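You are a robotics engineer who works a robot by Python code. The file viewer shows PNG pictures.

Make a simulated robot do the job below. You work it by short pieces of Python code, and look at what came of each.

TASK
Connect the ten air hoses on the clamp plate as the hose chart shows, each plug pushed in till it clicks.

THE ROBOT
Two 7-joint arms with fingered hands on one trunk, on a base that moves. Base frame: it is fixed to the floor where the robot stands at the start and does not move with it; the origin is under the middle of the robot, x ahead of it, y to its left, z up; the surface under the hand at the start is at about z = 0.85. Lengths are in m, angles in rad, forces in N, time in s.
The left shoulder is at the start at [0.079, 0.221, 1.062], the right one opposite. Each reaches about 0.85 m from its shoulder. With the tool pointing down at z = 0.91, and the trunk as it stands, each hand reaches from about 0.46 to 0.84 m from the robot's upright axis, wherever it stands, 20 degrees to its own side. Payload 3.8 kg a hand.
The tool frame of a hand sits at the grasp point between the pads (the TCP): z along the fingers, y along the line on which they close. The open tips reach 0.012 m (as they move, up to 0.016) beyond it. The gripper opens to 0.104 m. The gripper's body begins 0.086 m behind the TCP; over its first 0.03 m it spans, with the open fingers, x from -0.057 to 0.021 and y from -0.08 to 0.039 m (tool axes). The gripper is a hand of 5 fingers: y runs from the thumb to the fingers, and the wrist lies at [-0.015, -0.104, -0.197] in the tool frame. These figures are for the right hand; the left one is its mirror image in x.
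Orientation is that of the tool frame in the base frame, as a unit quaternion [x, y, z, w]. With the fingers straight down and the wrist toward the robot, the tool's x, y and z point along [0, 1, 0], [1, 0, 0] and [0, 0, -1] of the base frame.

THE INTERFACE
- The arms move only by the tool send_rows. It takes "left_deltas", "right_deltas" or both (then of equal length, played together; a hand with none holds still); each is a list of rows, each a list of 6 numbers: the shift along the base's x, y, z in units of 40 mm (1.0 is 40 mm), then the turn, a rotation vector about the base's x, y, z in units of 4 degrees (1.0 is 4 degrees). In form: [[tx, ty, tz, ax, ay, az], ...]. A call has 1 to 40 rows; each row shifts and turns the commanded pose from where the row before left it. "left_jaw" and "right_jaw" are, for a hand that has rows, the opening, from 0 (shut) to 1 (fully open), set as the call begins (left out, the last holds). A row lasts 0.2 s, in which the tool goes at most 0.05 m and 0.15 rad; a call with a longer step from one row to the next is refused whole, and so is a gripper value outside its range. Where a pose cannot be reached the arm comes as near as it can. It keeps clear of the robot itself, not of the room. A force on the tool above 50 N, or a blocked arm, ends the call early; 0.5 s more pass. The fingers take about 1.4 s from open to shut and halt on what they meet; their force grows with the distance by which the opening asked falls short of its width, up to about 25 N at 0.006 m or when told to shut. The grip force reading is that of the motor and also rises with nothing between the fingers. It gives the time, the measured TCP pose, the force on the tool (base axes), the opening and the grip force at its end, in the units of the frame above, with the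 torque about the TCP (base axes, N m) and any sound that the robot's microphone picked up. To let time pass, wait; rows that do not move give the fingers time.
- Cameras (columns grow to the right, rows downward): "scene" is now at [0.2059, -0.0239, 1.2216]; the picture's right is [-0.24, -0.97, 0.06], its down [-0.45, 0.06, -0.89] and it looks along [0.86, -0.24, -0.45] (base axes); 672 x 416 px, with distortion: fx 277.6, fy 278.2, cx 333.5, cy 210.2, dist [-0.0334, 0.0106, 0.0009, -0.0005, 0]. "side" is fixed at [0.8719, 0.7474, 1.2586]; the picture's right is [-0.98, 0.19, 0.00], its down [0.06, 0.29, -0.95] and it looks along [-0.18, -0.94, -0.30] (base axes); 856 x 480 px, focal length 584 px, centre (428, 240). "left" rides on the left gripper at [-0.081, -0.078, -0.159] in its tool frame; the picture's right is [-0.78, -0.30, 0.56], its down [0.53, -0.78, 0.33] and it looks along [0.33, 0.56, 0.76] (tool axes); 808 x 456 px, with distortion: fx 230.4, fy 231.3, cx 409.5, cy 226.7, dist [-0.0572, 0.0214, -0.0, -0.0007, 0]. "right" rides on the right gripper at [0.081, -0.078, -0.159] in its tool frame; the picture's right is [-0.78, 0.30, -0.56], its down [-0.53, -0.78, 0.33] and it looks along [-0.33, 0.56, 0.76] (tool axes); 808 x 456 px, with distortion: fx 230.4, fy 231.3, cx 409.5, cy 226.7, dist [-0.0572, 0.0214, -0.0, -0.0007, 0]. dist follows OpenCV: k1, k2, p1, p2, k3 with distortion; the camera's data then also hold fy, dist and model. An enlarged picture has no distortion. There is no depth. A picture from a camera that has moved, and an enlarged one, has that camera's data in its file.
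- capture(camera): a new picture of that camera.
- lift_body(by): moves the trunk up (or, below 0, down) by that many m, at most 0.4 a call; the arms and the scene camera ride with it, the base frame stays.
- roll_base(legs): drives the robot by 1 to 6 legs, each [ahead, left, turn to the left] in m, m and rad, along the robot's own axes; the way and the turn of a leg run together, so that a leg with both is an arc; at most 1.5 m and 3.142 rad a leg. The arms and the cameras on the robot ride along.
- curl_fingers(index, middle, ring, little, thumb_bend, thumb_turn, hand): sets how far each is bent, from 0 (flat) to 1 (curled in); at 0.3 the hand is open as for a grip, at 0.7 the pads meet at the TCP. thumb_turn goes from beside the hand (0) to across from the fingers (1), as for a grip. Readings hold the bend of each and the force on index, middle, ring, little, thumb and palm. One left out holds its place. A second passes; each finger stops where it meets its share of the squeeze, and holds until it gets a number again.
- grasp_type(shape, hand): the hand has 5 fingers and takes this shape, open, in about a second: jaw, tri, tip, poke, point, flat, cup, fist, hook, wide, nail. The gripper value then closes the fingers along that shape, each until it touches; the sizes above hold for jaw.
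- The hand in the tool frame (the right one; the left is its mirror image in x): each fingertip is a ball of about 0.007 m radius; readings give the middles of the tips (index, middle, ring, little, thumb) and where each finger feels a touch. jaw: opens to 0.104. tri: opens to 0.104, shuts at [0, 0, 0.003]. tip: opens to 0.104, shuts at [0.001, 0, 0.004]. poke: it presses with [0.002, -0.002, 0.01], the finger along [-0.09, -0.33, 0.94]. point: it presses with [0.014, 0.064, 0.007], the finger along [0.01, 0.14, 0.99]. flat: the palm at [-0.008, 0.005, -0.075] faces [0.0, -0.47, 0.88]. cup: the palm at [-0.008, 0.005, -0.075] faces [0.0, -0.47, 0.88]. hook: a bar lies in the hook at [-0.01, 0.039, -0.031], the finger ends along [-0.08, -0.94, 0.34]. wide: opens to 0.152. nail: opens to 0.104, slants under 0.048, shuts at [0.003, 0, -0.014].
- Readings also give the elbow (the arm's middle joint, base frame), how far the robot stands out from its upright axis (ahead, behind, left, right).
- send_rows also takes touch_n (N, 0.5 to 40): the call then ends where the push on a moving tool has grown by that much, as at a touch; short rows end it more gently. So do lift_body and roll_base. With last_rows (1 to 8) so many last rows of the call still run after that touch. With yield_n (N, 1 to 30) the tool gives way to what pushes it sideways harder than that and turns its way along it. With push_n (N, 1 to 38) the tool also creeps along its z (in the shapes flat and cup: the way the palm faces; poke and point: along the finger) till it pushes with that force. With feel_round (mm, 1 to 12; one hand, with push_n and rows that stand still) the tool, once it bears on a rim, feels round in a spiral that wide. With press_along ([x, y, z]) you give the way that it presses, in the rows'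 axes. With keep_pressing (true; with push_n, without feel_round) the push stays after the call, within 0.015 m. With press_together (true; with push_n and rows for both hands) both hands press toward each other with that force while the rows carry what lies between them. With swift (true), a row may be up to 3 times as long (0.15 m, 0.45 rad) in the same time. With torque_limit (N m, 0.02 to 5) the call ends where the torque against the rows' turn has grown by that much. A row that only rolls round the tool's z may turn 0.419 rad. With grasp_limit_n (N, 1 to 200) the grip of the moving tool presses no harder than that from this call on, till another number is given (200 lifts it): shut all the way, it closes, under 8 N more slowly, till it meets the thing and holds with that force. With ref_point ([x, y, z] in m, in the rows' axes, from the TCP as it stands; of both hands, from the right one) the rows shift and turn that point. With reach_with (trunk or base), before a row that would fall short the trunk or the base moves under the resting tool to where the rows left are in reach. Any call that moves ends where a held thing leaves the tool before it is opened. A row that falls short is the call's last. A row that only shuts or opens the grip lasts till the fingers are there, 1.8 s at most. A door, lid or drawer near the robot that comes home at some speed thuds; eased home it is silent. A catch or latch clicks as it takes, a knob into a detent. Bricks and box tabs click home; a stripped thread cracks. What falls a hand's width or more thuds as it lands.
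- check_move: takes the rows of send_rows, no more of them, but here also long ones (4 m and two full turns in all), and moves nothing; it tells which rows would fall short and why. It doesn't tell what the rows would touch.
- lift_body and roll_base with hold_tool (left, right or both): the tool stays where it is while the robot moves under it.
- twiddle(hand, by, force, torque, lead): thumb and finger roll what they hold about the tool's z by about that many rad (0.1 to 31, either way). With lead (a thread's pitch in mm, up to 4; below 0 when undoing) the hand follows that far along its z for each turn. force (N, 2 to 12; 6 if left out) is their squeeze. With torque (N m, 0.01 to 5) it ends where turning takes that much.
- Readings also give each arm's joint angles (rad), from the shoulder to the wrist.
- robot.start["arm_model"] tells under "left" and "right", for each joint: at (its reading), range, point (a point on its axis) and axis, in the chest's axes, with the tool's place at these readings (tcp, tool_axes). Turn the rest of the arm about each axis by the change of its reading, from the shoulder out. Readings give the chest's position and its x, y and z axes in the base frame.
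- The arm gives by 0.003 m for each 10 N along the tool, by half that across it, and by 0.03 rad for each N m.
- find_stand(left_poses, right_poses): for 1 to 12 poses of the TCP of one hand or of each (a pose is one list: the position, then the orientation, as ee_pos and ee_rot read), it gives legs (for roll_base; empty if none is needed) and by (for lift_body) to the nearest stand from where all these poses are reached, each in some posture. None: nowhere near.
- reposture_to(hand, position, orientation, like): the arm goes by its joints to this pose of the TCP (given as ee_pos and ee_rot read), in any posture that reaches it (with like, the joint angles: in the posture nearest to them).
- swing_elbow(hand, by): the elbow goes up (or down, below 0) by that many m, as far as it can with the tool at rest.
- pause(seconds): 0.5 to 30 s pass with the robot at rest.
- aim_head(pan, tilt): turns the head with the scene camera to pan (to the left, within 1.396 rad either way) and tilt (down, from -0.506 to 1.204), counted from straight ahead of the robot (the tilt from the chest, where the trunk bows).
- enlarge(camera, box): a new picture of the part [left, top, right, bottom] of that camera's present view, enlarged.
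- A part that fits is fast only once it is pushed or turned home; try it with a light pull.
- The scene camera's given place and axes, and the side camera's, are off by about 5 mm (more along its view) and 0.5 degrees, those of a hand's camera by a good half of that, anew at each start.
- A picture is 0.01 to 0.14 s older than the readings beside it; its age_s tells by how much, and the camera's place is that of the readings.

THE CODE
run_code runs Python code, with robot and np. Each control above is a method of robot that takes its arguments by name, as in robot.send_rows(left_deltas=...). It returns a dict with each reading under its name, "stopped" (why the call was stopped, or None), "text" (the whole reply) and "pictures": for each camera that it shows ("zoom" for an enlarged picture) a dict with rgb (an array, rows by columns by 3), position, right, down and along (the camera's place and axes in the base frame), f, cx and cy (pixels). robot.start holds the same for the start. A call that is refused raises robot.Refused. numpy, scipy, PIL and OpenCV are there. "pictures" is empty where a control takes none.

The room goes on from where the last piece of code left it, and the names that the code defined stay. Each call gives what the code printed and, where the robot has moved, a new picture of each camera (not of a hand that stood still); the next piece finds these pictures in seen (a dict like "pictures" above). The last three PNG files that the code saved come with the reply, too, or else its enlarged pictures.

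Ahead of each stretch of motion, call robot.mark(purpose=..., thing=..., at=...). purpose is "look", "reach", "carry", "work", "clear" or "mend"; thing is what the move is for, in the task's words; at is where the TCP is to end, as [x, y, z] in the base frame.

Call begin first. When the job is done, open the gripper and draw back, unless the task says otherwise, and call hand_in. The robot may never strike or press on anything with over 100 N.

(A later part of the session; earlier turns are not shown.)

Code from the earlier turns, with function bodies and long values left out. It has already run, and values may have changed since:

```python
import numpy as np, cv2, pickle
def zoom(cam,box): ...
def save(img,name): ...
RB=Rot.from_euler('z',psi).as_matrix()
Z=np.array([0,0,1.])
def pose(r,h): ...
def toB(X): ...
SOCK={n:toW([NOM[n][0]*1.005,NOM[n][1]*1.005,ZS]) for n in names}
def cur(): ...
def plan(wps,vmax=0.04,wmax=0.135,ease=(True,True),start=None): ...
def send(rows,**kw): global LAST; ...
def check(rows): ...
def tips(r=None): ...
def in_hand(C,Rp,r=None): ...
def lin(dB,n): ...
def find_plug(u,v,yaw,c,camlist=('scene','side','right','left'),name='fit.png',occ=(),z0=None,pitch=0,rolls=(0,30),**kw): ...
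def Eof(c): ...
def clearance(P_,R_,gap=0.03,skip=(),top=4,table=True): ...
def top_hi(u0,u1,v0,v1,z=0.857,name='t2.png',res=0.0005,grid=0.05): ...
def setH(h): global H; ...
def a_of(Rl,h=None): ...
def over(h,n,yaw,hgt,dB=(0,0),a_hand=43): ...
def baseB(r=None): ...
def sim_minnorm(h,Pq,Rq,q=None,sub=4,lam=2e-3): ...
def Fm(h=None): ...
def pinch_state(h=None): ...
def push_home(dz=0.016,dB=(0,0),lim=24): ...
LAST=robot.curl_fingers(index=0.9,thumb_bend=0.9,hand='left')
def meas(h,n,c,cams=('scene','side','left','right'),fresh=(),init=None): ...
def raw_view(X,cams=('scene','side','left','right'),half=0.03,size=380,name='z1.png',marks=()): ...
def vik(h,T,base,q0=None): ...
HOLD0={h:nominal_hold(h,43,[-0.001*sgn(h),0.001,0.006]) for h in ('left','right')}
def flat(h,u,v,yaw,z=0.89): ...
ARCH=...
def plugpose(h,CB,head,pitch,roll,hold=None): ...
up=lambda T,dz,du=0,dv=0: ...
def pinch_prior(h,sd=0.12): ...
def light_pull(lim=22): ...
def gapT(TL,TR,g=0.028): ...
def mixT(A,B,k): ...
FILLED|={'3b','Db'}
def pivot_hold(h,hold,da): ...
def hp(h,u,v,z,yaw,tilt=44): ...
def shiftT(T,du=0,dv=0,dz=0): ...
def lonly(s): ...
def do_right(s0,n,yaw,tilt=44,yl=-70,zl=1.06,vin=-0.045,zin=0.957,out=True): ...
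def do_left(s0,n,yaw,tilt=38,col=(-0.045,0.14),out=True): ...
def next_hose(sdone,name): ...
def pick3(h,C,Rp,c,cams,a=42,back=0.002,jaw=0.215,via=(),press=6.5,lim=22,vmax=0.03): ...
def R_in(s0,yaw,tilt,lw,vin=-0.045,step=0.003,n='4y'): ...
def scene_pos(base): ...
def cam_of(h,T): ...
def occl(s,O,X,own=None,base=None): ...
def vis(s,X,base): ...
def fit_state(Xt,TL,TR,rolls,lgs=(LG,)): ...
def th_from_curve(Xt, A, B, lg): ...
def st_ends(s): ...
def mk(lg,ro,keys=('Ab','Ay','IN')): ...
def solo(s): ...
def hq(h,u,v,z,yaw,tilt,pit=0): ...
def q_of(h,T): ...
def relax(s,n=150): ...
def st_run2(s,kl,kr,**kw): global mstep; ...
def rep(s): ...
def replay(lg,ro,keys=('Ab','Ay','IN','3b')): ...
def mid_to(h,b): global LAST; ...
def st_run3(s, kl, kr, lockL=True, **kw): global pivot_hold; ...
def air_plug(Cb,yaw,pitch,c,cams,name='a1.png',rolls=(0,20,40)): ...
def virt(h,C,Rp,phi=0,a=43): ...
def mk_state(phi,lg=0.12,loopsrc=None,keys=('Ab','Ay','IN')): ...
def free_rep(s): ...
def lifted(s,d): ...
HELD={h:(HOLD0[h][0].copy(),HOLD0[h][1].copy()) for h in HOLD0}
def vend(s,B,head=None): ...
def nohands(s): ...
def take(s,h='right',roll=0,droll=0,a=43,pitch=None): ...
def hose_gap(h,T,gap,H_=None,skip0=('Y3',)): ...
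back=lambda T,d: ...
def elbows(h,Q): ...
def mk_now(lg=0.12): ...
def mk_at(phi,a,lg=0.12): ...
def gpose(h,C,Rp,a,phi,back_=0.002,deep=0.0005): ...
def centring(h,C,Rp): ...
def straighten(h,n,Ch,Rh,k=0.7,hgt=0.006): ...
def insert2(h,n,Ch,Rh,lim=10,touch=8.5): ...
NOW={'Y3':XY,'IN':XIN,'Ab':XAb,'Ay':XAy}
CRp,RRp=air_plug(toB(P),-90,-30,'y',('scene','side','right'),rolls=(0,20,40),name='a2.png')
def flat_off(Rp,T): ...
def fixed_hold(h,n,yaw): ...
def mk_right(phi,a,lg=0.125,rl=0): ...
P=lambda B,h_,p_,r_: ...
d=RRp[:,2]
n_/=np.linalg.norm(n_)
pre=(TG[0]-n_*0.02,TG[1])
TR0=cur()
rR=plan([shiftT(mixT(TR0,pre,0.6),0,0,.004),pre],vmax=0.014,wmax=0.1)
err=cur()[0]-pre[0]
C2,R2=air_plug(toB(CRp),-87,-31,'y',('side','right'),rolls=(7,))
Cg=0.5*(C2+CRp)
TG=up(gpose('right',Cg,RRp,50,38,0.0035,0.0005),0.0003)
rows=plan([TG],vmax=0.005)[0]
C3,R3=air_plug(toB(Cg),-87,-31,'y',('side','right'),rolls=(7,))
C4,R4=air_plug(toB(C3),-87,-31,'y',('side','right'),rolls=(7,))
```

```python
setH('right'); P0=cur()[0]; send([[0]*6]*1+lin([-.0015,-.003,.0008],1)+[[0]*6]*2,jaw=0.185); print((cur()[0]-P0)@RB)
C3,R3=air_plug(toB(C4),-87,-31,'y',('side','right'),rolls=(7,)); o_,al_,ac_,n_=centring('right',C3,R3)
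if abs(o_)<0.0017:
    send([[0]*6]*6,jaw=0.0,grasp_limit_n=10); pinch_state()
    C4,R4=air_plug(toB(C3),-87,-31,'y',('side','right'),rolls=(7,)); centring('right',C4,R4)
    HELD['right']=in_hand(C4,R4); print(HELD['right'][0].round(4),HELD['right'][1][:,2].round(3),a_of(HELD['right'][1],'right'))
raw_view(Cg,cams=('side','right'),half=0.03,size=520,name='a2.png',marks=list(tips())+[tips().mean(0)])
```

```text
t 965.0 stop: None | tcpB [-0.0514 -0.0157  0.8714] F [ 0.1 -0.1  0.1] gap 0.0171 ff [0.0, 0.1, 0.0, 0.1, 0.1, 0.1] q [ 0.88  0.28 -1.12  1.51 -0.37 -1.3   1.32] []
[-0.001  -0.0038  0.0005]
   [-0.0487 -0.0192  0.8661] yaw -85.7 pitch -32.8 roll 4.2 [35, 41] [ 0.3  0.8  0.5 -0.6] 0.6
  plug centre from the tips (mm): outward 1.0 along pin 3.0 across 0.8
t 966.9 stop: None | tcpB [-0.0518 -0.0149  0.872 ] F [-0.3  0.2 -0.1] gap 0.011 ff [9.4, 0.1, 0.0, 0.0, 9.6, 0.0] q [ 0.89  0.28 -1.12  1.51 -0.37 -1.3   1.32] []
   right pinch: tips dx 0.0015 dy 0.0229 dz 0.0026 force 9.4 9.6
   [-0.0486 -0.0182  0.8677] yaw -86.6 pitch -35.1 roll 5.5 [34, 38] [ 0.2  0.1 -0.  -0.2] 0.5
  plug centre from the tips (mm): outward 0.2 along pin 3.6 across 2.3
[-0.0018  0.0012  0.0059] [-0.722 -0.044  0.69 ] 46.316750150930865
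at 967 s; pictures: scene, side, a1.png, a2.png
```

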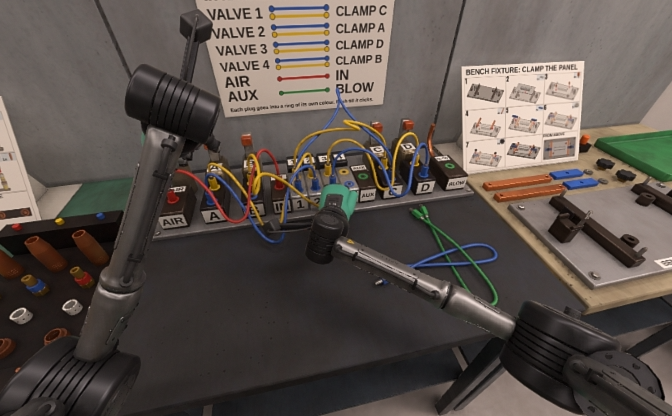

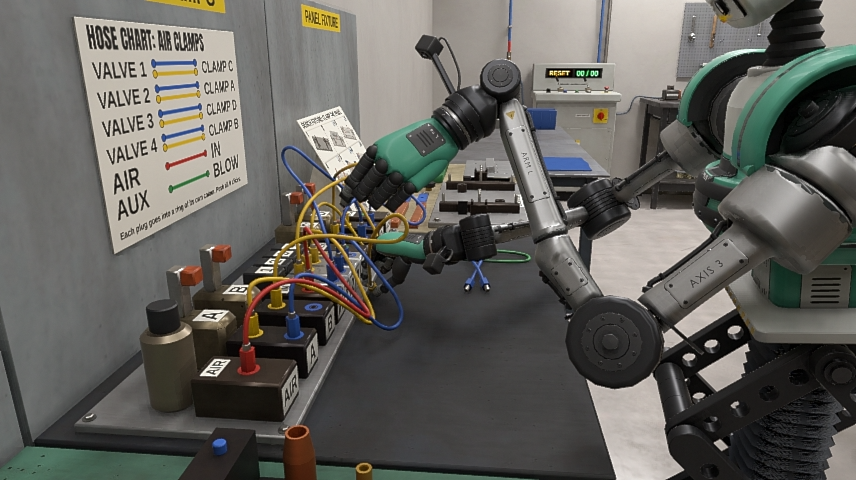

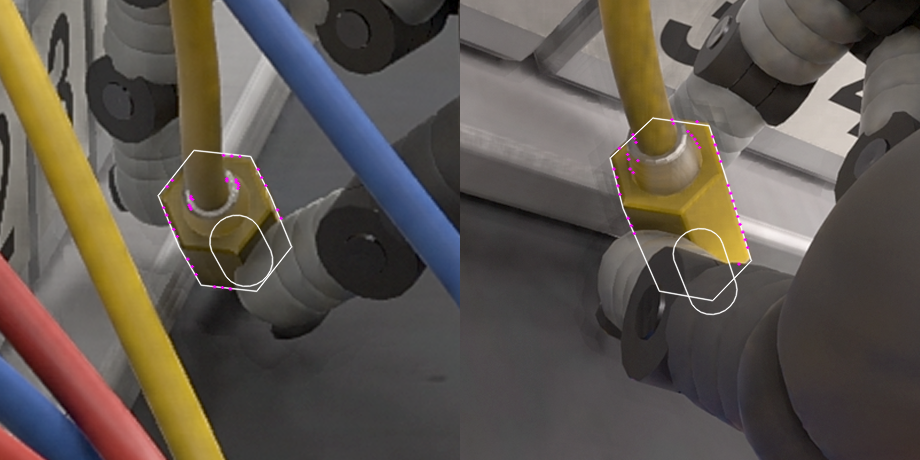

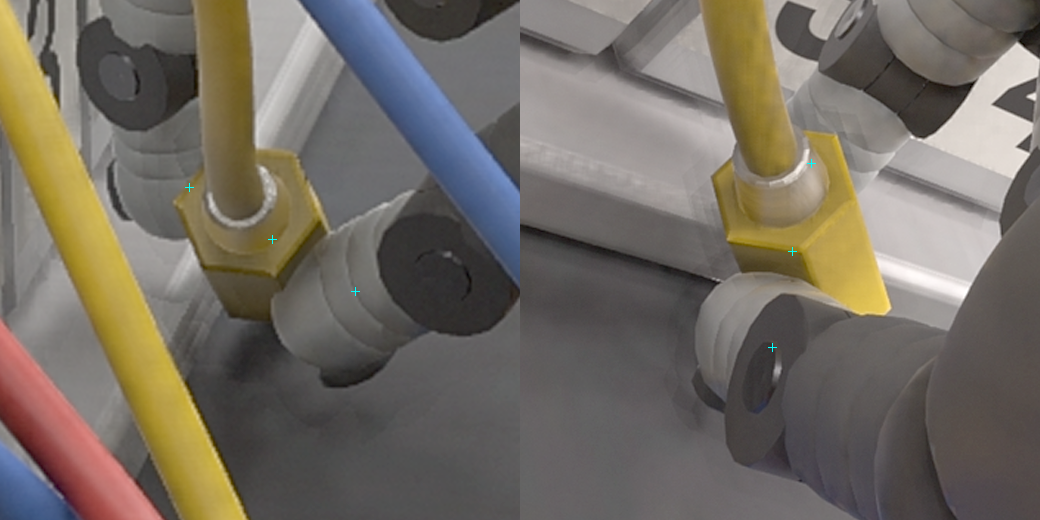

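```python
HELD['right']=(np.array([-.0018,-0.0005,.0059]),pivot_hold('right',HOLD0['right'],3.5)[1]); hr=HELD['right']; P=lambda B,h_,p_,r_:plugpose('right',B,h_,p_,r_,hr)
hr2=pivot_hold('right',hr,-7); HELD['right']=hr2; Tv=over('right','4y',-64,0.012,a_hand=41); HELD['right']=hr
keys=[P([-.068,-.022,.895],-86,36,46),P([-.092,-.04,.942],-80,62,78),hp('right',-.075,-.05,.96,-70,46),hp('right',-.03,-.05,.956,-65,45),hp('right',.02,-.053,.956,-64,43),Tv]
setH('right'); rA=plan(keys[:4],vmax=0.022,wmax=0.12,ease=(True,False)); rB=plan(keys[4:],vmax=0.011,start=keys[3],ease=(False,True)); rows=rA[0]+rB[0]; Pq=np.vstack([rA[1],rB[1]]); Rq=np.vstack([rA[2],rB[2]])
Q=sim_minnorm('right',Pq,Rq); print(len(rows),Q[::4].round(2)); check(rows)
print([clearance(*T,0.012,top=1)[0] for T in list(zip(Pq,Rq))[::2]]); print([toB(p+r@(hr[0]+hr[1][:,2]*.028)).round(3).tolist() for p,r in list(zip(Pq,Rq))[::2]])
print(min(gapT(pose(LAST,'left'),T,0.015) for T in zip(Pq,Rq)),hose_gap('right',Tv,0.012,{k:ARCH[k] for k in ('1b','1y')}))
Eof('left'); raw_view(SOCK['4y'],cams=('scene','side','left'),half=0.04,size=400,name='a2.png',marks=[SOCK['4y']])
```

```text
24 [[ 0.88  0.27 -1.12  1.53 -0.39 -1.33  1.34]
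 [ 0.79  0.29 -1.04  1.7  -0.53 -1.49  1.6 ]
 [ 0.71  0.25 -0.92  1.79 -0.59 -1.58  1.89]
 [ 0.7   0.2  -0.66  1.79 -0.27 -1.53  1.93]
 [ 0.84  0.14 -0.64  1.51 -0.17 -1.37  1.84]
 [ 0.97  0.08 -0.63  1.26 -0.13 -1.28  1.8 ]]
24 rows: every row is in reach
right fingertips at the last pose, as now bent (base frame): [[0.877, -0.307, 0.953], [0.829, -0.301, 0.993], [0.811, -0.301, 0.988], [0.799, -0.302, 0.985], [0.872, -0.284, 0.953]]
[(0.0113, 'valves', 'idx1'), (0.0283, 'valves', 'idxT'), (0.0424, 'valves', 'idxT'), (0.0588, 'valves', 'idxT'), (0.0672, 'valves', 'idxT'), (0.0652, 'valves', 'idxT'), (0.0562, 'valves', 'idxT'), (0.024, 'plug3b', 'thT'), (0.0085, 'plug3b', 'thT'), (0.008, 'plug3b', 'thT'), (0.017, 'plug3b', 'th0'), (0.0155, 'plug3y', 'thT')]
[[-0.053, -0.041, 0.858], [-0.069, -0.045, 0.881], [-0.079, -0.047, 0.895], [-0.088, -0.051, 0.909], [-0.09, -0.053, 0.919], [-0.084, -0.053, 0.926], [-0.071, -0.05, 0.929], [-0.031, -0.05, 0.925], [-0.01, -0.051, 0.925], [0.011, -0.052, 0.925], [0.032, -0.056, 0.924], [0.048, -0.063, 0.923]]
(0.099, 'wristT', 'camE') {'1b': (-9, 'Rmid'), '1y': (-15, 'Rwrist')}
at 967 s; pictures: scene, side, a2.png
```

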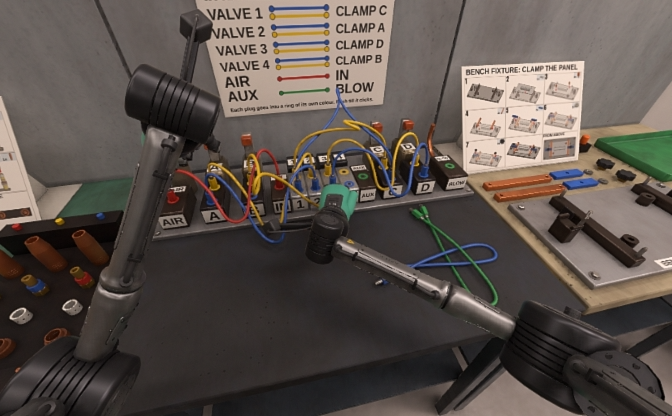

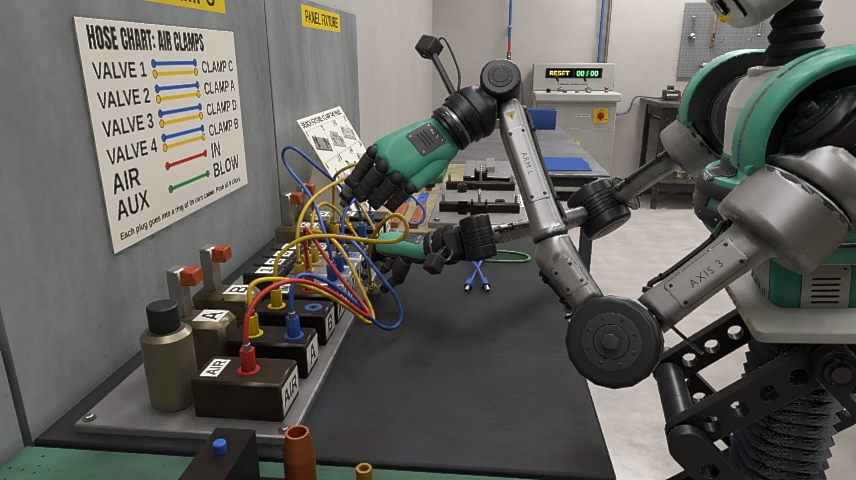

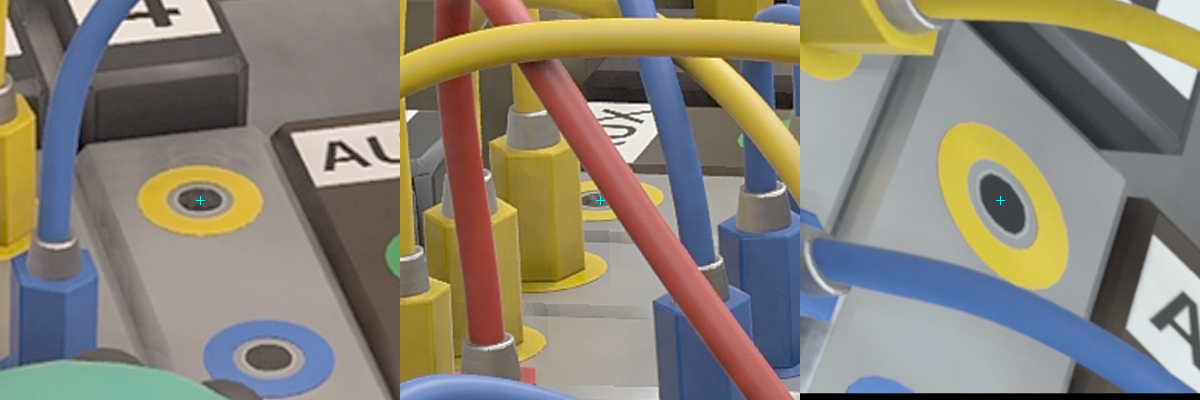

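```python
robot.mark(purpose='carry',thing='yellow hose plug to valve 4',at=[float(x) for x in Tv[0]])
setH('right'); send(rows+[[0]*6],jaw=0.0,grasp_limit_n=10); pinch_state(); HELD['right']=hr2
if not LAST['stopped']:
    Ch,Rh,off=meas('right','4y','y',cams=('scene','left','side'))
    pr=pinch_prior('right')(Ch,Rh); print('prior',pr.round(1))
raw_view(SOCK['4y']+Z*0.018,cams=('scene','side','left','right'),half=0.035,size=400,name='a2.png',marks=[SOCK['4y']])
```

```text
t 972.1 stop: None | tcpB [ 0.0537 -0.066   0.9561] F [-2.5  1.1 -1.4] gap 0.0127 ff [7.9, 0.0, 0.0, 0.1, 8.2, 0.0] q [ 1.08  0.1  -0.72  1.13 -0.04 -1.23  1.84] []
   right pinch: tips dx 0.0029 dy 0.0206 dz 0.0006 force 7.9 8.2
held: Cl [-0.0034 -0.0025  0.0054] a 24.6 side 8.4 axisB [ 0.3129 -0.016  -0.9497] tipB [ 0.0622 -0.0639  0.9232] grip at -0.0039 [20, 59, 43] [-0.1 -0.1 -0.2  0.3 -0.3 -0.1] 0.66
  off [ 0.0072 -0.0009  0.0124] tilt 18.3
prior [1.2 0.2 1.2]
at 973 s; pictures: scene, right, side, right.png, a2.png
```

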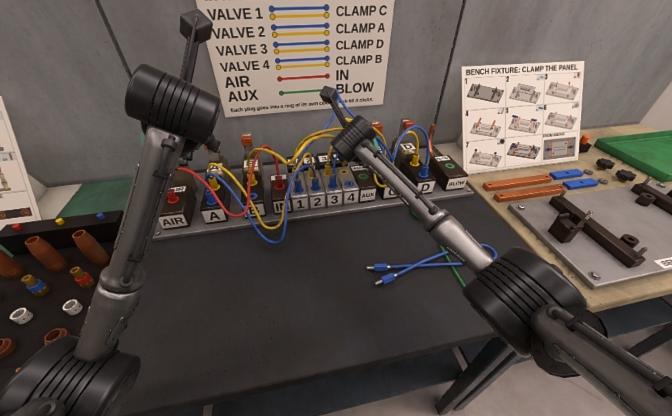

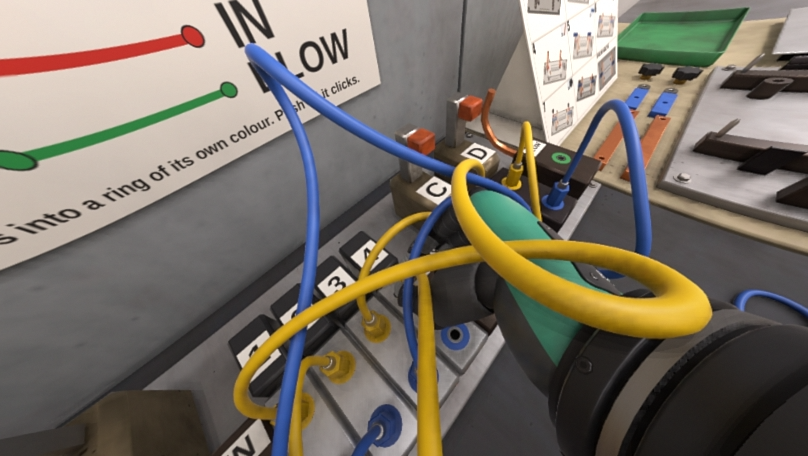

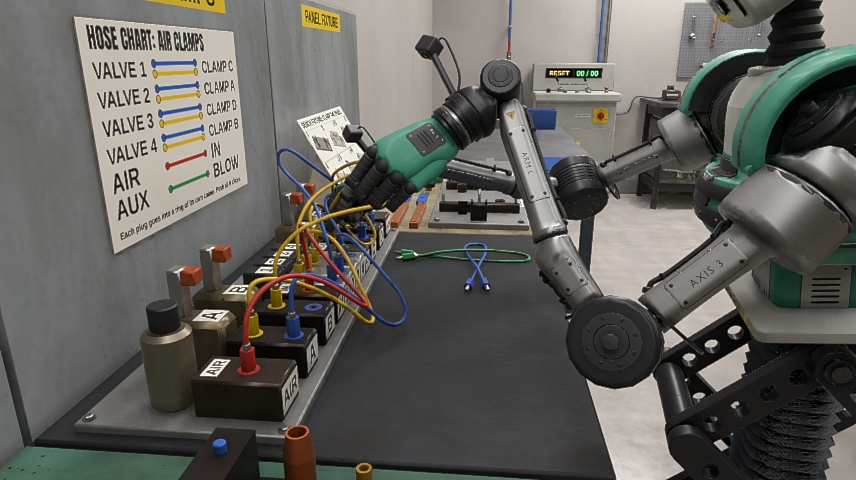

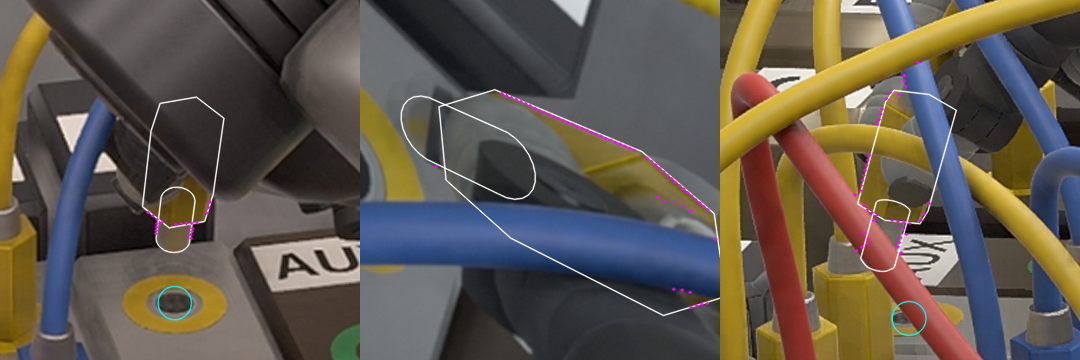

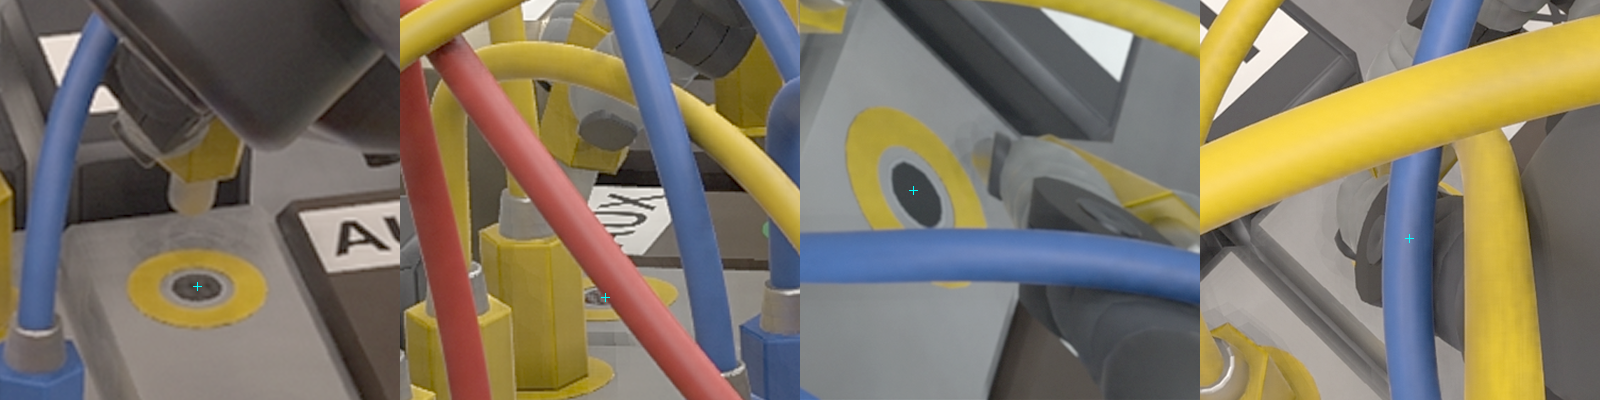

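```python
Ts=straighten('right','4y',Ch,Rh,0.4,0.006); print(clearance(*Ts,0.012,top=2))
setH('right'); send(plan([Ts],vmax=0.006,wmax=0.07)[0]+[[0]*6],jaw=0.0,grasp_limit_n=10); pinch_state()
if not LAST['stopped']:
    Ch,Rh,off=meas('right','4y','y',cams=('scene','left','side'))
    tilt=np.degrees(np.arccos(-Rh[2,2])); pr=pinch_prior('right')(Ch,Rh); print('prior',pr.round(1))
    if np.linalg.norm(off[:2])<0.005 and 0.003<off[2]<0.011 and tilt<19 and np.abs(pr).max()<2.8: insert2('right','4y',Ch,Rh)
raw_view(SOCK['4y']+Z*0.012,cams=('scene','side','left'),half=0.03,size=460,name='a2.png',marks=[SOCK['4y']])
```

```text
[(0.0155, 'plug3y', 'thT'), (0.0283, 'valves', 'idxT')]
t 974.5 stop: None | tcpB [ 0.0491 -0.067   0.9512] F [-1.7  1.7 -1. ] gap 0.0124 ff [9.0, 0.1, 0.0, 0.0, 9.6, 0.1] q [ 1.14  0.06 -0.7   1.03  0.03 -1.31  1.76] []
   right pinch: tips dx 0.0034 dy 0.0221 dz 0.0016 force 9.0 9.6
held: Cl [-0.0021 -0.0032  0.0062] a 22.1 side 7.9 axisB [ 0.2327  0.0199 -0.9724] tipB [ 0.0556 -0.0625  0.9179] grip at -0.0035 [37, 38, 35] [-0.4 -0.3 -0.1  0.4 -0.4  0.1] 0.64
  off [0.0006 0.0005 0.0071] tilt 13.5
prior [0.1 0.6 1.1]
t 978.3 stop: None | tcpB [ 0.0482 -0.0665  0.9461] F [-1.6  0.5 -0.4] gap 0.0125 ff [9.7, 0.1, 0.1, 0.1, 9.6, 0.0] q [ 1.13  0.06 -0.7   1.03  0.03 -1.3   1.76] []
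  mouth off [-0.0003  0.001   0.002 ]
hand tilt 34.7 -> 34.7 [(0.0156, 'plug3y', 'th0'), (0.0146, 'plug3y', 'th0'), (0.013, 'plug3y', 'th0'), (0.0124, 'plug3y', 'th0')] seated [(0.0067, 'valves', 'idxT')]
t 980.8 stop: None | tcpB [ 0.0548 -0.0671  0.9382] F [-4.1  1.7  4.3] gap 0.0125 ff [8.2, 0.0, 0.0, 0.0, 11.3, 0.1] q [ 1.14  0.04 -0.7   0.96  0.03 -1.26  1.76] []
   right pinch: tips dx 0.0011 dy 0.0218 dz 0.0013 force 8.2 11.3
  short of plan by [-0.0011 -0.0002  0.0032]
at 981 s; pictures: scene, right, side, right.png, a2.png
```

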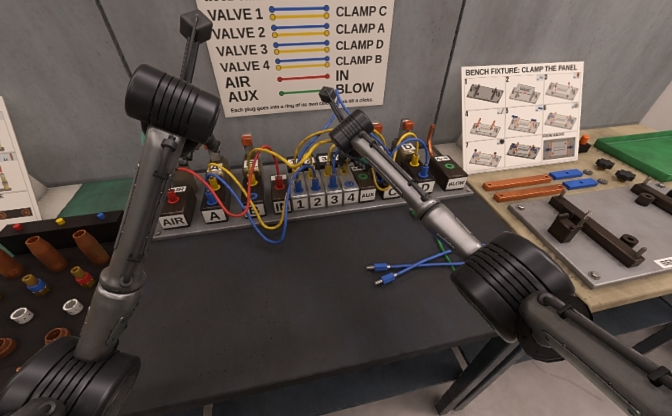

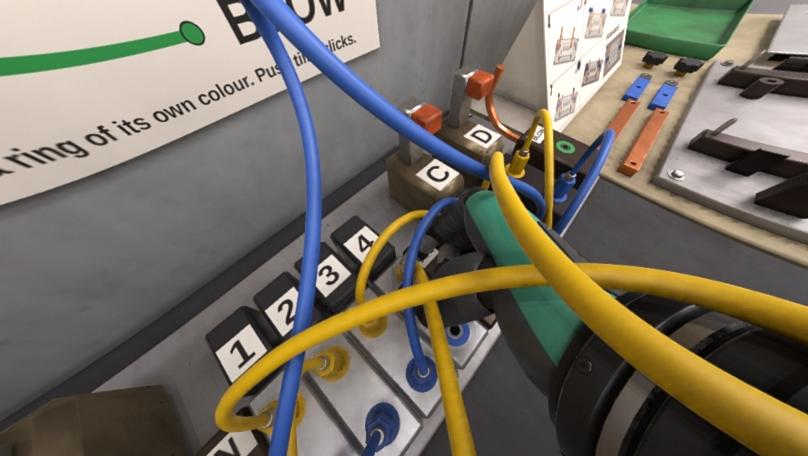

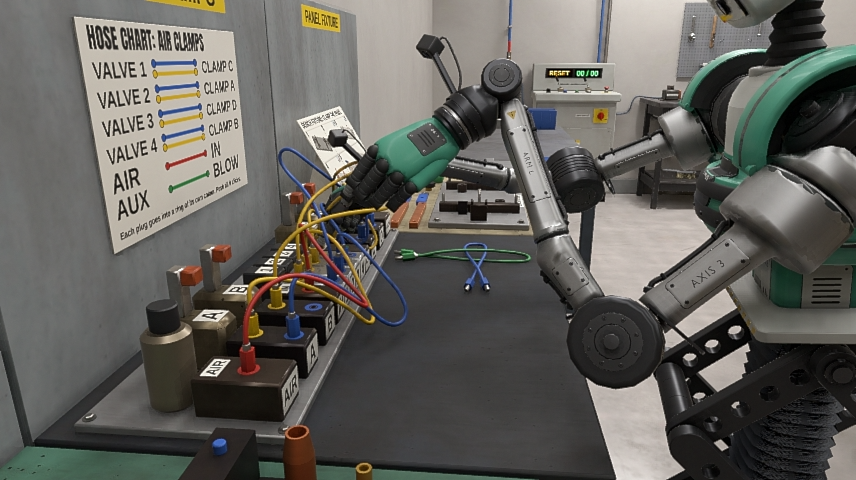

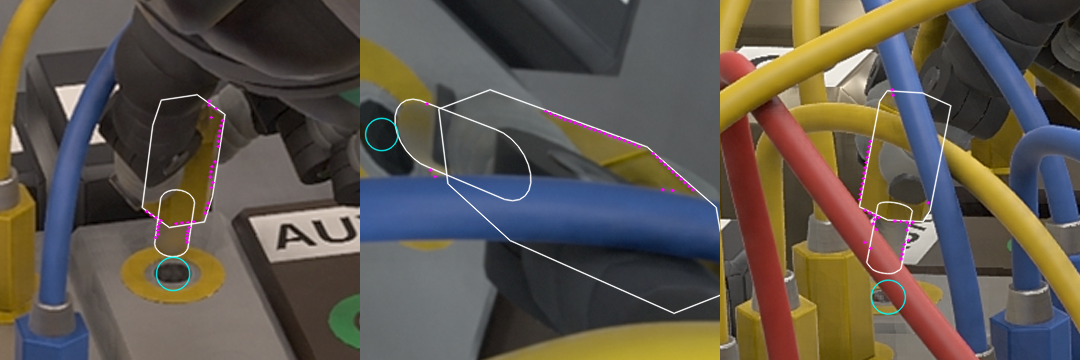

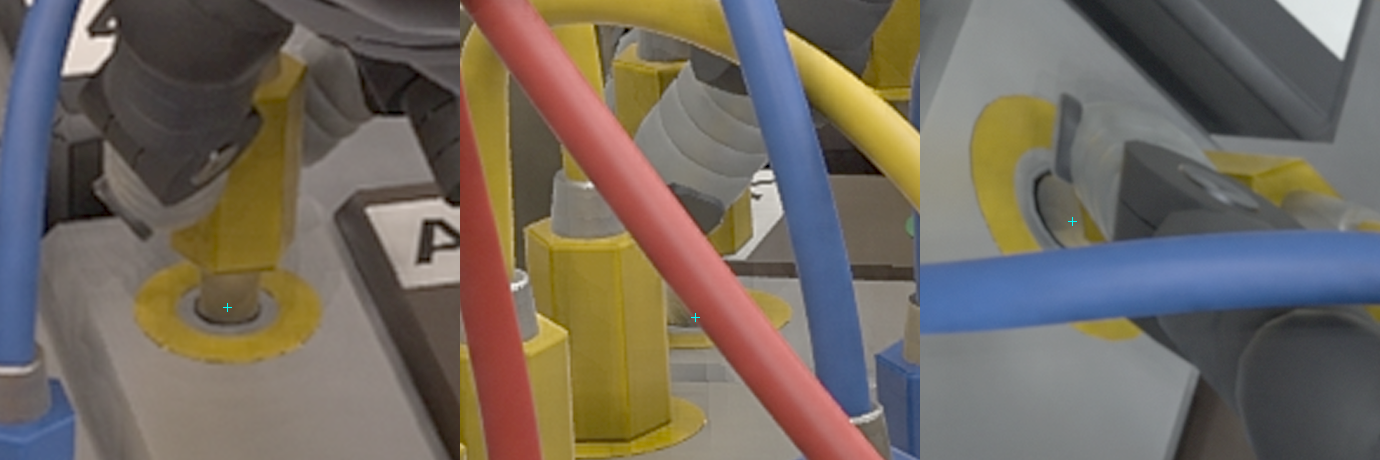

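```python
robot.mark(purpose='work',thing='yellow hose plug into valve 4 till it clicks',at=[float(x) for x in cur()[0]-Z*0.009])
setH('right'); ok=push_home(dz=0.016,dB=(0.0004,0),lim=22); print(ok,Fm().round(1))
if ok: print(light_pull())
raw_view(SOCK['4y']+Z*0.012,cams=('scene','side','left'),half=0.03,size=460,name='a2.png',marks=[SOCK['4y']])
```

```text
t 982.9 stop: None | tcpB [ 0.0558 -0.0645  0.9265] F [ 0.9  0.7 12.3] gap 0.0092 ff [23.7, 0.0, 0.0, 0.1, 23.1, 0.1] q [ 1.13  0.04 -0.7   0.96  0.01 -1.23  1.78] ['heard: snap']
   right pinch: tips dx 0.0044 dy 0.0221 dz 0.0018 force 23.7 23.1
True [ 0.9  0.7 12.3]
t 984.2 stop: None | tcpB [ 0.0567 -0.0653  0.9302] F [-0.9  2.3 -3.2] gap 0.0084 ff [19.7, 0.0, 0.0, 0.0, 21.4, 0.0] q [ 1.15  0.05 -0.73  0.95  0.04 -1.24  1.78] []
  pull [-0.9  2.3 -3.2]
True
at 984 s; pictures: scene, right, side, a2.png
```

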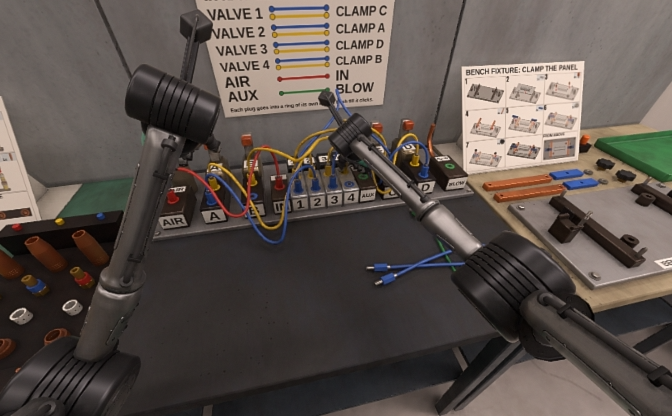

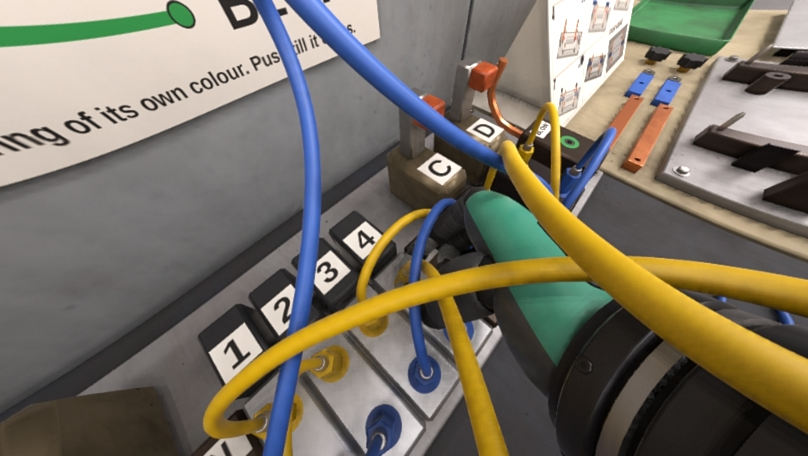

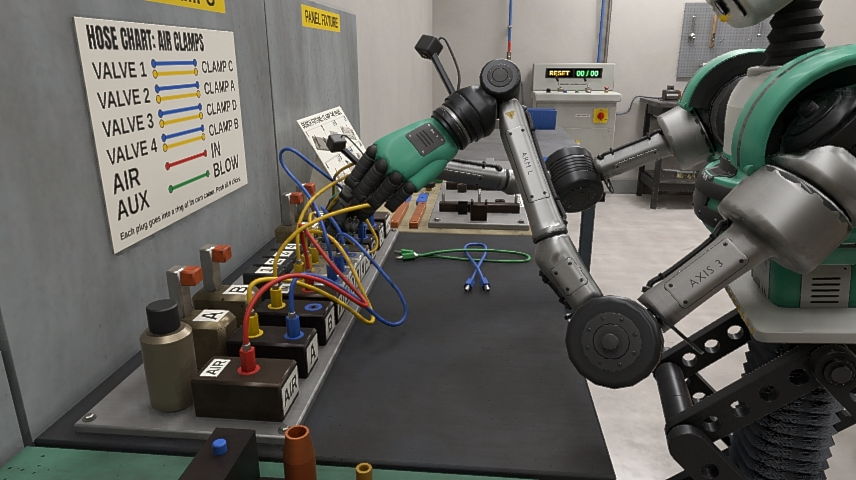

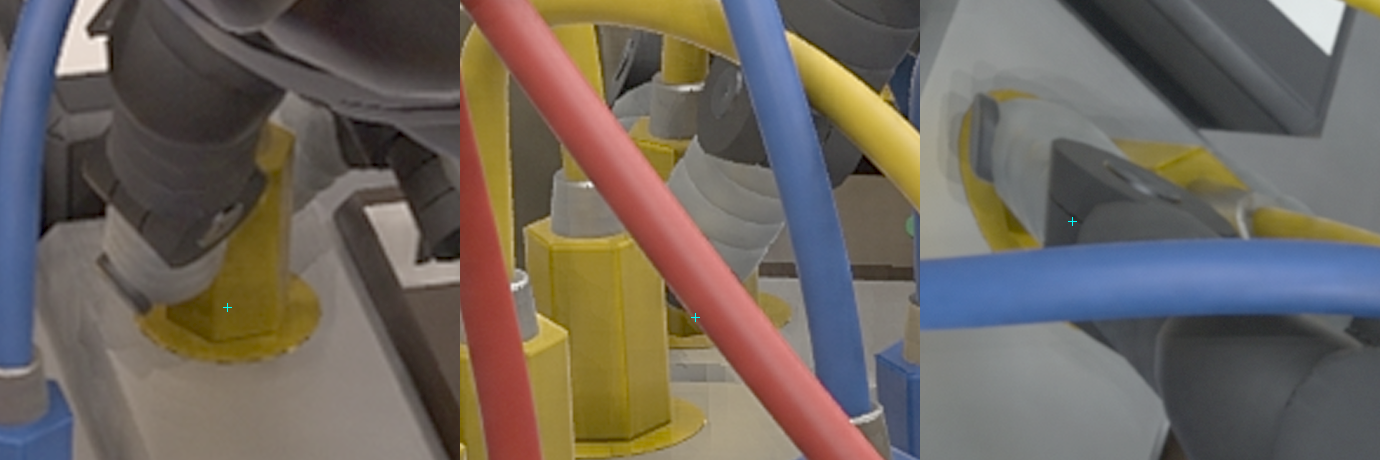

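```python
FILLED.add('4y') if isinstance(FILLED,set) else FILLED.append('4y')
Tend=hp('right',-.13,-.068,.955,-62,45)
robot.mark(purpose='clear',thing='yellow hose plug in valve 4',at=[float(x) for x in Tend[0]])
setH('right'); send([[0]*6]*2,jaw=0.2)
rows,Pq,Rq=plan([hp('right',.035,-.066,.937,-63,39),hp('right',0.0,-.066,.945,-62,44),hp('right',-.04,-.066,.95,-62,45)],vmax=0.008,ease=(True,False)); print([clearance(*T,0.021,top=1,skip=('4y',))[0] for T in zip(Pq,Rq)][::2])
send(rows,touch_n=7)
```

```text
t 986.5 stop: None | tcpB [ 0.0552 -0.0644  0.9301] F [-0.6  1.3 -0.4] gap 0.0258 ff [0.1, 0.1, 0.0, 0.0, 0.1, 0.0] q [ 1.15  0.05 -0.73  0.96  0.04 -1.25  1.78] []
[(0.0094, 'valves', 'idxT'), (0.0132, 'plug3b', 'th1'), (0.0113, 'plug3b', 'th0'), (0.0122, 'plug3b', 'th0'), (0.0134, 'plug3b', 'thT'), (0.0203, 'plug3b', 'thT'), (0.0307, 'valves', 'idxT')]
t 991.4 stop: None | tcpB [-0.0414 -0.0704  0.9523] F [-0.4 -0.9  0.6] gap 0.0226 ff [0.0, 0.0, 0.1, 0.0, 0.0, 0.0] q [ 0.8   0.34 -0.71  1.7  -0.04 -1.36  1.89] []
at 991 s; pictures: scene, right, side
```

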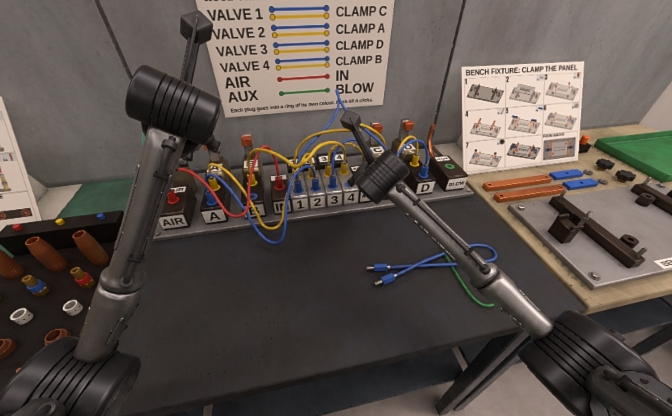

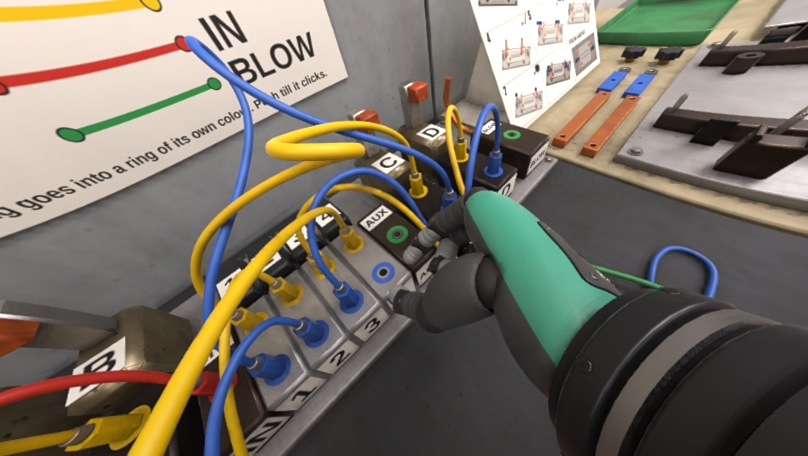

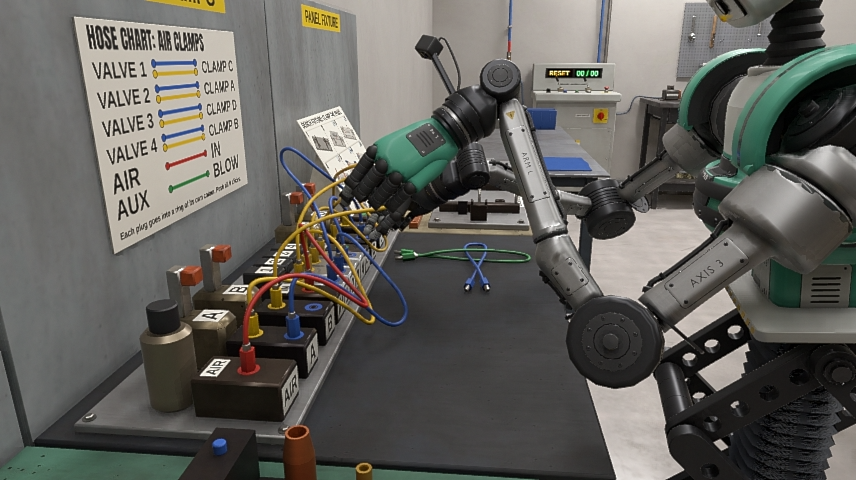

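```python
a=zoom('side',[370,220,560,310]); save(a['rgb'],'a1.png')
top_hi(-.40,-.03,-.40,.10,name='a2.png',res=0.0006)
for h in ('right','left'):
    for base in (baseB(),np.array([-.68,0.05,15.]),np.array([-.68,-.05,0.])):
        out=[]
        q=np.array([0.6,0.5,-0.8,1.8,0.3,-0.8,0.3])
        for hd in (-60,-30,0,20,40,60,80,100,110):
            T=flat(h,-.22,-.04 if hd>70 else -.02,hd,0.857); q_,err,mg,el=vik(h,T,base,q); out.append((hd,round(float(err),3),round(float(mg),2),round(float(el[2]),2)))
        print(h,base.round(2),out)
```

```text
right [-0.67  0.12 -8.79] [(-60, 0.0, 0.43, 0.91), (-30, 0.0, 0.28, 0.97), (0, 0.0, 0.37, 1.05), (20, 0.0, 0.54, 1.04), (40, 0.0, 0.76, 1.0), (60, 0.0, 0.81, 1.11), (80, 0.0, 0.41, 1.11), (100, 0.0, 0.09, 1.11), (110, 0.026, 0.0, 1.11)]
right [-0.68  0.05 15.  ] [(-60, 0.0, 0.29, 0.89), (-30, 0.0, 0.09, 0.99), (0, 0.0, 0.11, 1.1), (20, 0.0, 0.23, 1.14), (40, 0.0, 0.43, 1.11), (60, 0.0, 0.58, 1.03), (80, 0.0, 0.69, 1.12), (100, 0.0, 0.38, 1.12), (110, 0.0, 0.26, 1.12)]
right [-0.68 -0.05  0.  ] [(-60, 0.0, 0.36, 0.91), (-30, 0.0, 0.47, 0.92), (0, 0.0, 0.39, 0.97), (20, 0.0, 0.48, 1.02), (40, 0.0, 0.66, 1.01), (60, 0.0, 0.73, 1.13), (80, 0.0, 0.73, 1.1), (100, 0.0, 0.34, 1.1), (110, 0.0, 0.15, 1.1)]
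left [-0.67  0.12 -8.79] [(-60, 0.0, 0.51, 1.16), (-30, 0.0, 0.57, 1.02), (0, 0.0, 0.49, 0.95), (20, 0.0, 0.58, 0.93), (40, 0.0, 0.41, 0.92), (60, 0.0, 0.21, 0.94), (80, 0.0, 0.0, 1.01), (100, 0.17, 0.0, 1.06), (110, 0.367, 0.0, 1.13)]
left [-0.68  0.05 15.  ] [(-60, 0.0, 0.58, 1.1), (-30, 0.0, 0.74, 1.01), (0, 0.0, 0.66, 0.97), (20, 0.0, 0.52, 0.95), (40, 0.0, 0.32, 0.94), (60, 0.0, 0.1, 0.95), (80, 0.144, 0.0, 1.0), (100, 0.288, 0.0, 1.03), (110, 0.301, 0.0, 1.03)]
left [-0.68 -0.05  0.  ] [(-60, 0.0, 0.83, 1.12), (-30, 0.0, 0.52, 1.04), (0, 0.0, 0.31, 1.0), (20, 0.0, 0.3, 0.96), (40, 0.0, 0.4, 0.92), (60, 0.0, 0.41, 0.9), (80, 0.0, 0.2, 0.91), (100, 0.0, 0.0, 0.94), (110, 0.01, 0.0, 0.96)]
at 991 s; pictures: a1.png, a2.png
```

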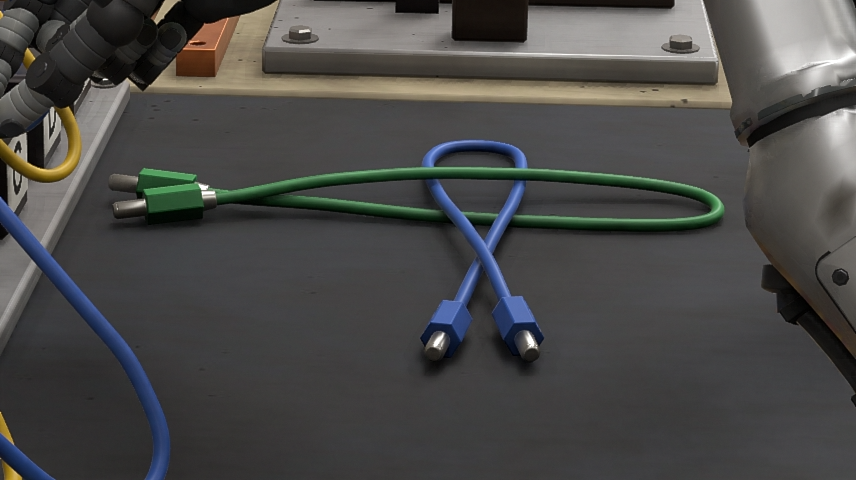

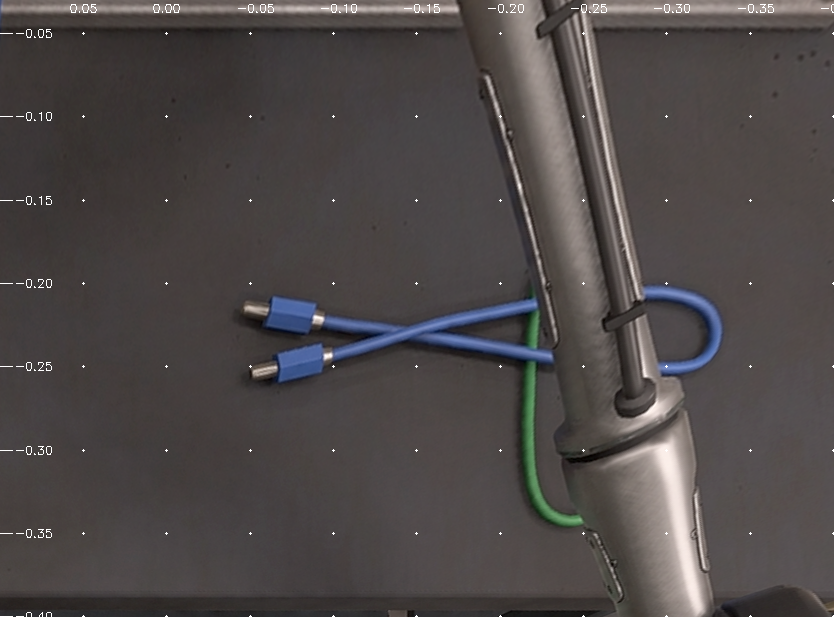

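```python
C2b,R2b=find_plug(-.248,-.08,102,'b',camlist=('scene','side'),name='a1.png'); C1b,R1b=find_plug(-.219,-.075,85,'b',camlist=('scene','side'),name='a2.png')
def ik_path(h,Ts,base,q):
    out=[]
    for T in Ts:
        q,err,mg,el=vik(h,T,base,q); out.append((round(float(err),3),round(float(mg),2),q.round(1).tolist(),el.round(2).tolist()))
    return out
for base in (baseB(),np.array([-.68,0.05,5.]),np.array([-.68,0.05,15.]),np.array([-.68,-.03,5.])):
    Ts=[flat('right',-.2,-.08,hd,0.9) for hd in (0,40,70)]+[flat('right',-.248,-.08,102,.857),flat('right',-.245,.05,90,.875),flat('right',-.23,.18,75,.88),flat('right',-.16,.12,40,.9)]
    print(base.round(2)); [print('   ',x) for x in ik_path('right',Ts,base,np.array([0.6,0.5,-0.8,1.8,0.3,-0.8,0.3]))[2:]]
    print('   left',[x[:2] for x in ik_path('left',[flat('left',-.21,.2,hd,.857) for hd in (40,60,80,95,105)],base,np.array([0.6,0.5,-0.8,1.8,0.3,-0.8,0.3]))])
```

```text
plug [-0.2482 -0.0781  0.8571] yaw 101.7 pitch -2.6 roll -0.3 [79, 53] [-0.   0.1 -0.  -0.1] 0.3
plug [-0.219  -0.0735  0.8565] yaw 80.8 pitch -0.4 roll -5.6 [85, 51] [-0.  -0.1  0.1  0.1] 0.59
[-0.67  0.12 -8.79]
    (0.0, 0.21, [1.1, 0.6, -0.9, 1.2, 2.0, -1.8, -2.7], [-0.48, -0.29, 1.05])
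    (0.083, 0.0, [1.2, 0.5, -1.2, 0.9, 1.9, -2.0, -3.0], [-0.44, -0.25, 1.06])
    (0.0, 0.21, [1.1, 0.4, -1.1, 1.2, 2.0, -1.8, -2.8], [-0.44, -0.23, 1.04])
    (0.0, 0.54, [1.1, 0.2, -1.1, 1.3, 1.9, -1.5, -2.5], [-0.43, -0.18, 1.02])
    (0.0, 0.83, [1.0, 0.4, -1.0, 1.5, 1.7, -1.1, -2.0], [-0.46, -0.24, 1.0])
   left [(0.0, 0.2), (0.0, 0.35), (0.0, 0.3), (0.0, 0.16), (0.0, 0.06)]
[-0.68  0.05  5.  ]
    (0.0, 0.37, [0.8, 0.9, -0.6, 1.5, 2.0, -1.6, -2.5], [-0.46, -0.36, 1.03])
    (0.0, 0.01, [1.0, 0.8, -1.1, 1.3, 2.0, -1.9, -3.0], [-0.41, -0.33, 1.05])
    (0.0, 0.36, [1.0, 0.6, -1.0, 1.4, 2.0, -1.7, -2.6], [-0.4, -0.29, 1.02])
    (0.0, 0.67, [1.0, 0.4, -1.0, 1.4, 1.8, -1.3, -2.3], [-0.39, -0.23, 1.01])
    (0.0, 0.8, [0.9, 0.6, -0.9, 1.7, 1.5, -0.9, -1.8], [-0.42, -0.29, 1.0])
   left [(0.0, 0.3), (0.0, 0.41), (0.0, 0.38), (0.0, 0.24), (0.0, 0.14)]
[-0.68  0.05 15.  ]
    (0.0, 0.36, [-0.8, 2.1, 0.3, 1.7, -0.1, 1.2, -0.0], [-0.39, -0.36, 1.24])
    (0.0, 0.08, [-1.1, 2.3, 0.4, 1.5, -0.3, 1.4, -0.3], [-0.34, -0.31, 1.23])
    (0.0, 0.04, [-1.1, 2.4, 0.6, 1.6, -0.1, 1.1, -0.1], [-0.32, -0.27, 1.23])
    (0.048, 0.0, [-1.2, 2.6, 0.8, 1.6, 0.1, 0.8, 0.1], [-0.3, -0.22, 1.23])
    (0.0, 0.11, [-1.0, 2.4, 0.7, 1.9, 0.3, 0.3, 0.2], [-0.33, -0.28, 1.24])
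   left [(0.0, 0.42), (0.0, 0.54), (0.0, 0.39), (0.0, 0.24), (0.0, 0.13)]
[-0.68 -0.03  5.  ]
    (0.0, 0.49, [0.8, 0.7, -0.7, 1.6, 2.0, -1.5, -2.4], [-0.43, -0.41, 1.02])
    (0.0, 0.13, [1.1, 0.6, -1.1, 1.3, 2.0, -1.8, -2.9], [-0.39, -0.37, 1.04])
    (0.0, 0.43, [1.0, 0.4, -1.0, 1.3, 1.9, -1.6, -2.6], [-0.38, -0.32, 1.02])
    (0.0, 0.54, [1.1, 0.1, -1.1, 1.2, 1.8, -1.3, -2.3], [-0.37, -0.24, 1.02])
    (0.0, 0.81, [1.0, 0.4, -1.1, 1.6, 1.5, -0.9, -1.7], [-0.39, -0.32, 1.01])
   left [(0.0, 0.25), (0.0, 0.32), (0.0, 0.45), (0.0, 0.33), (0.0, 0.24)]
at 991 s; pictures: a1.png, a2.png
```

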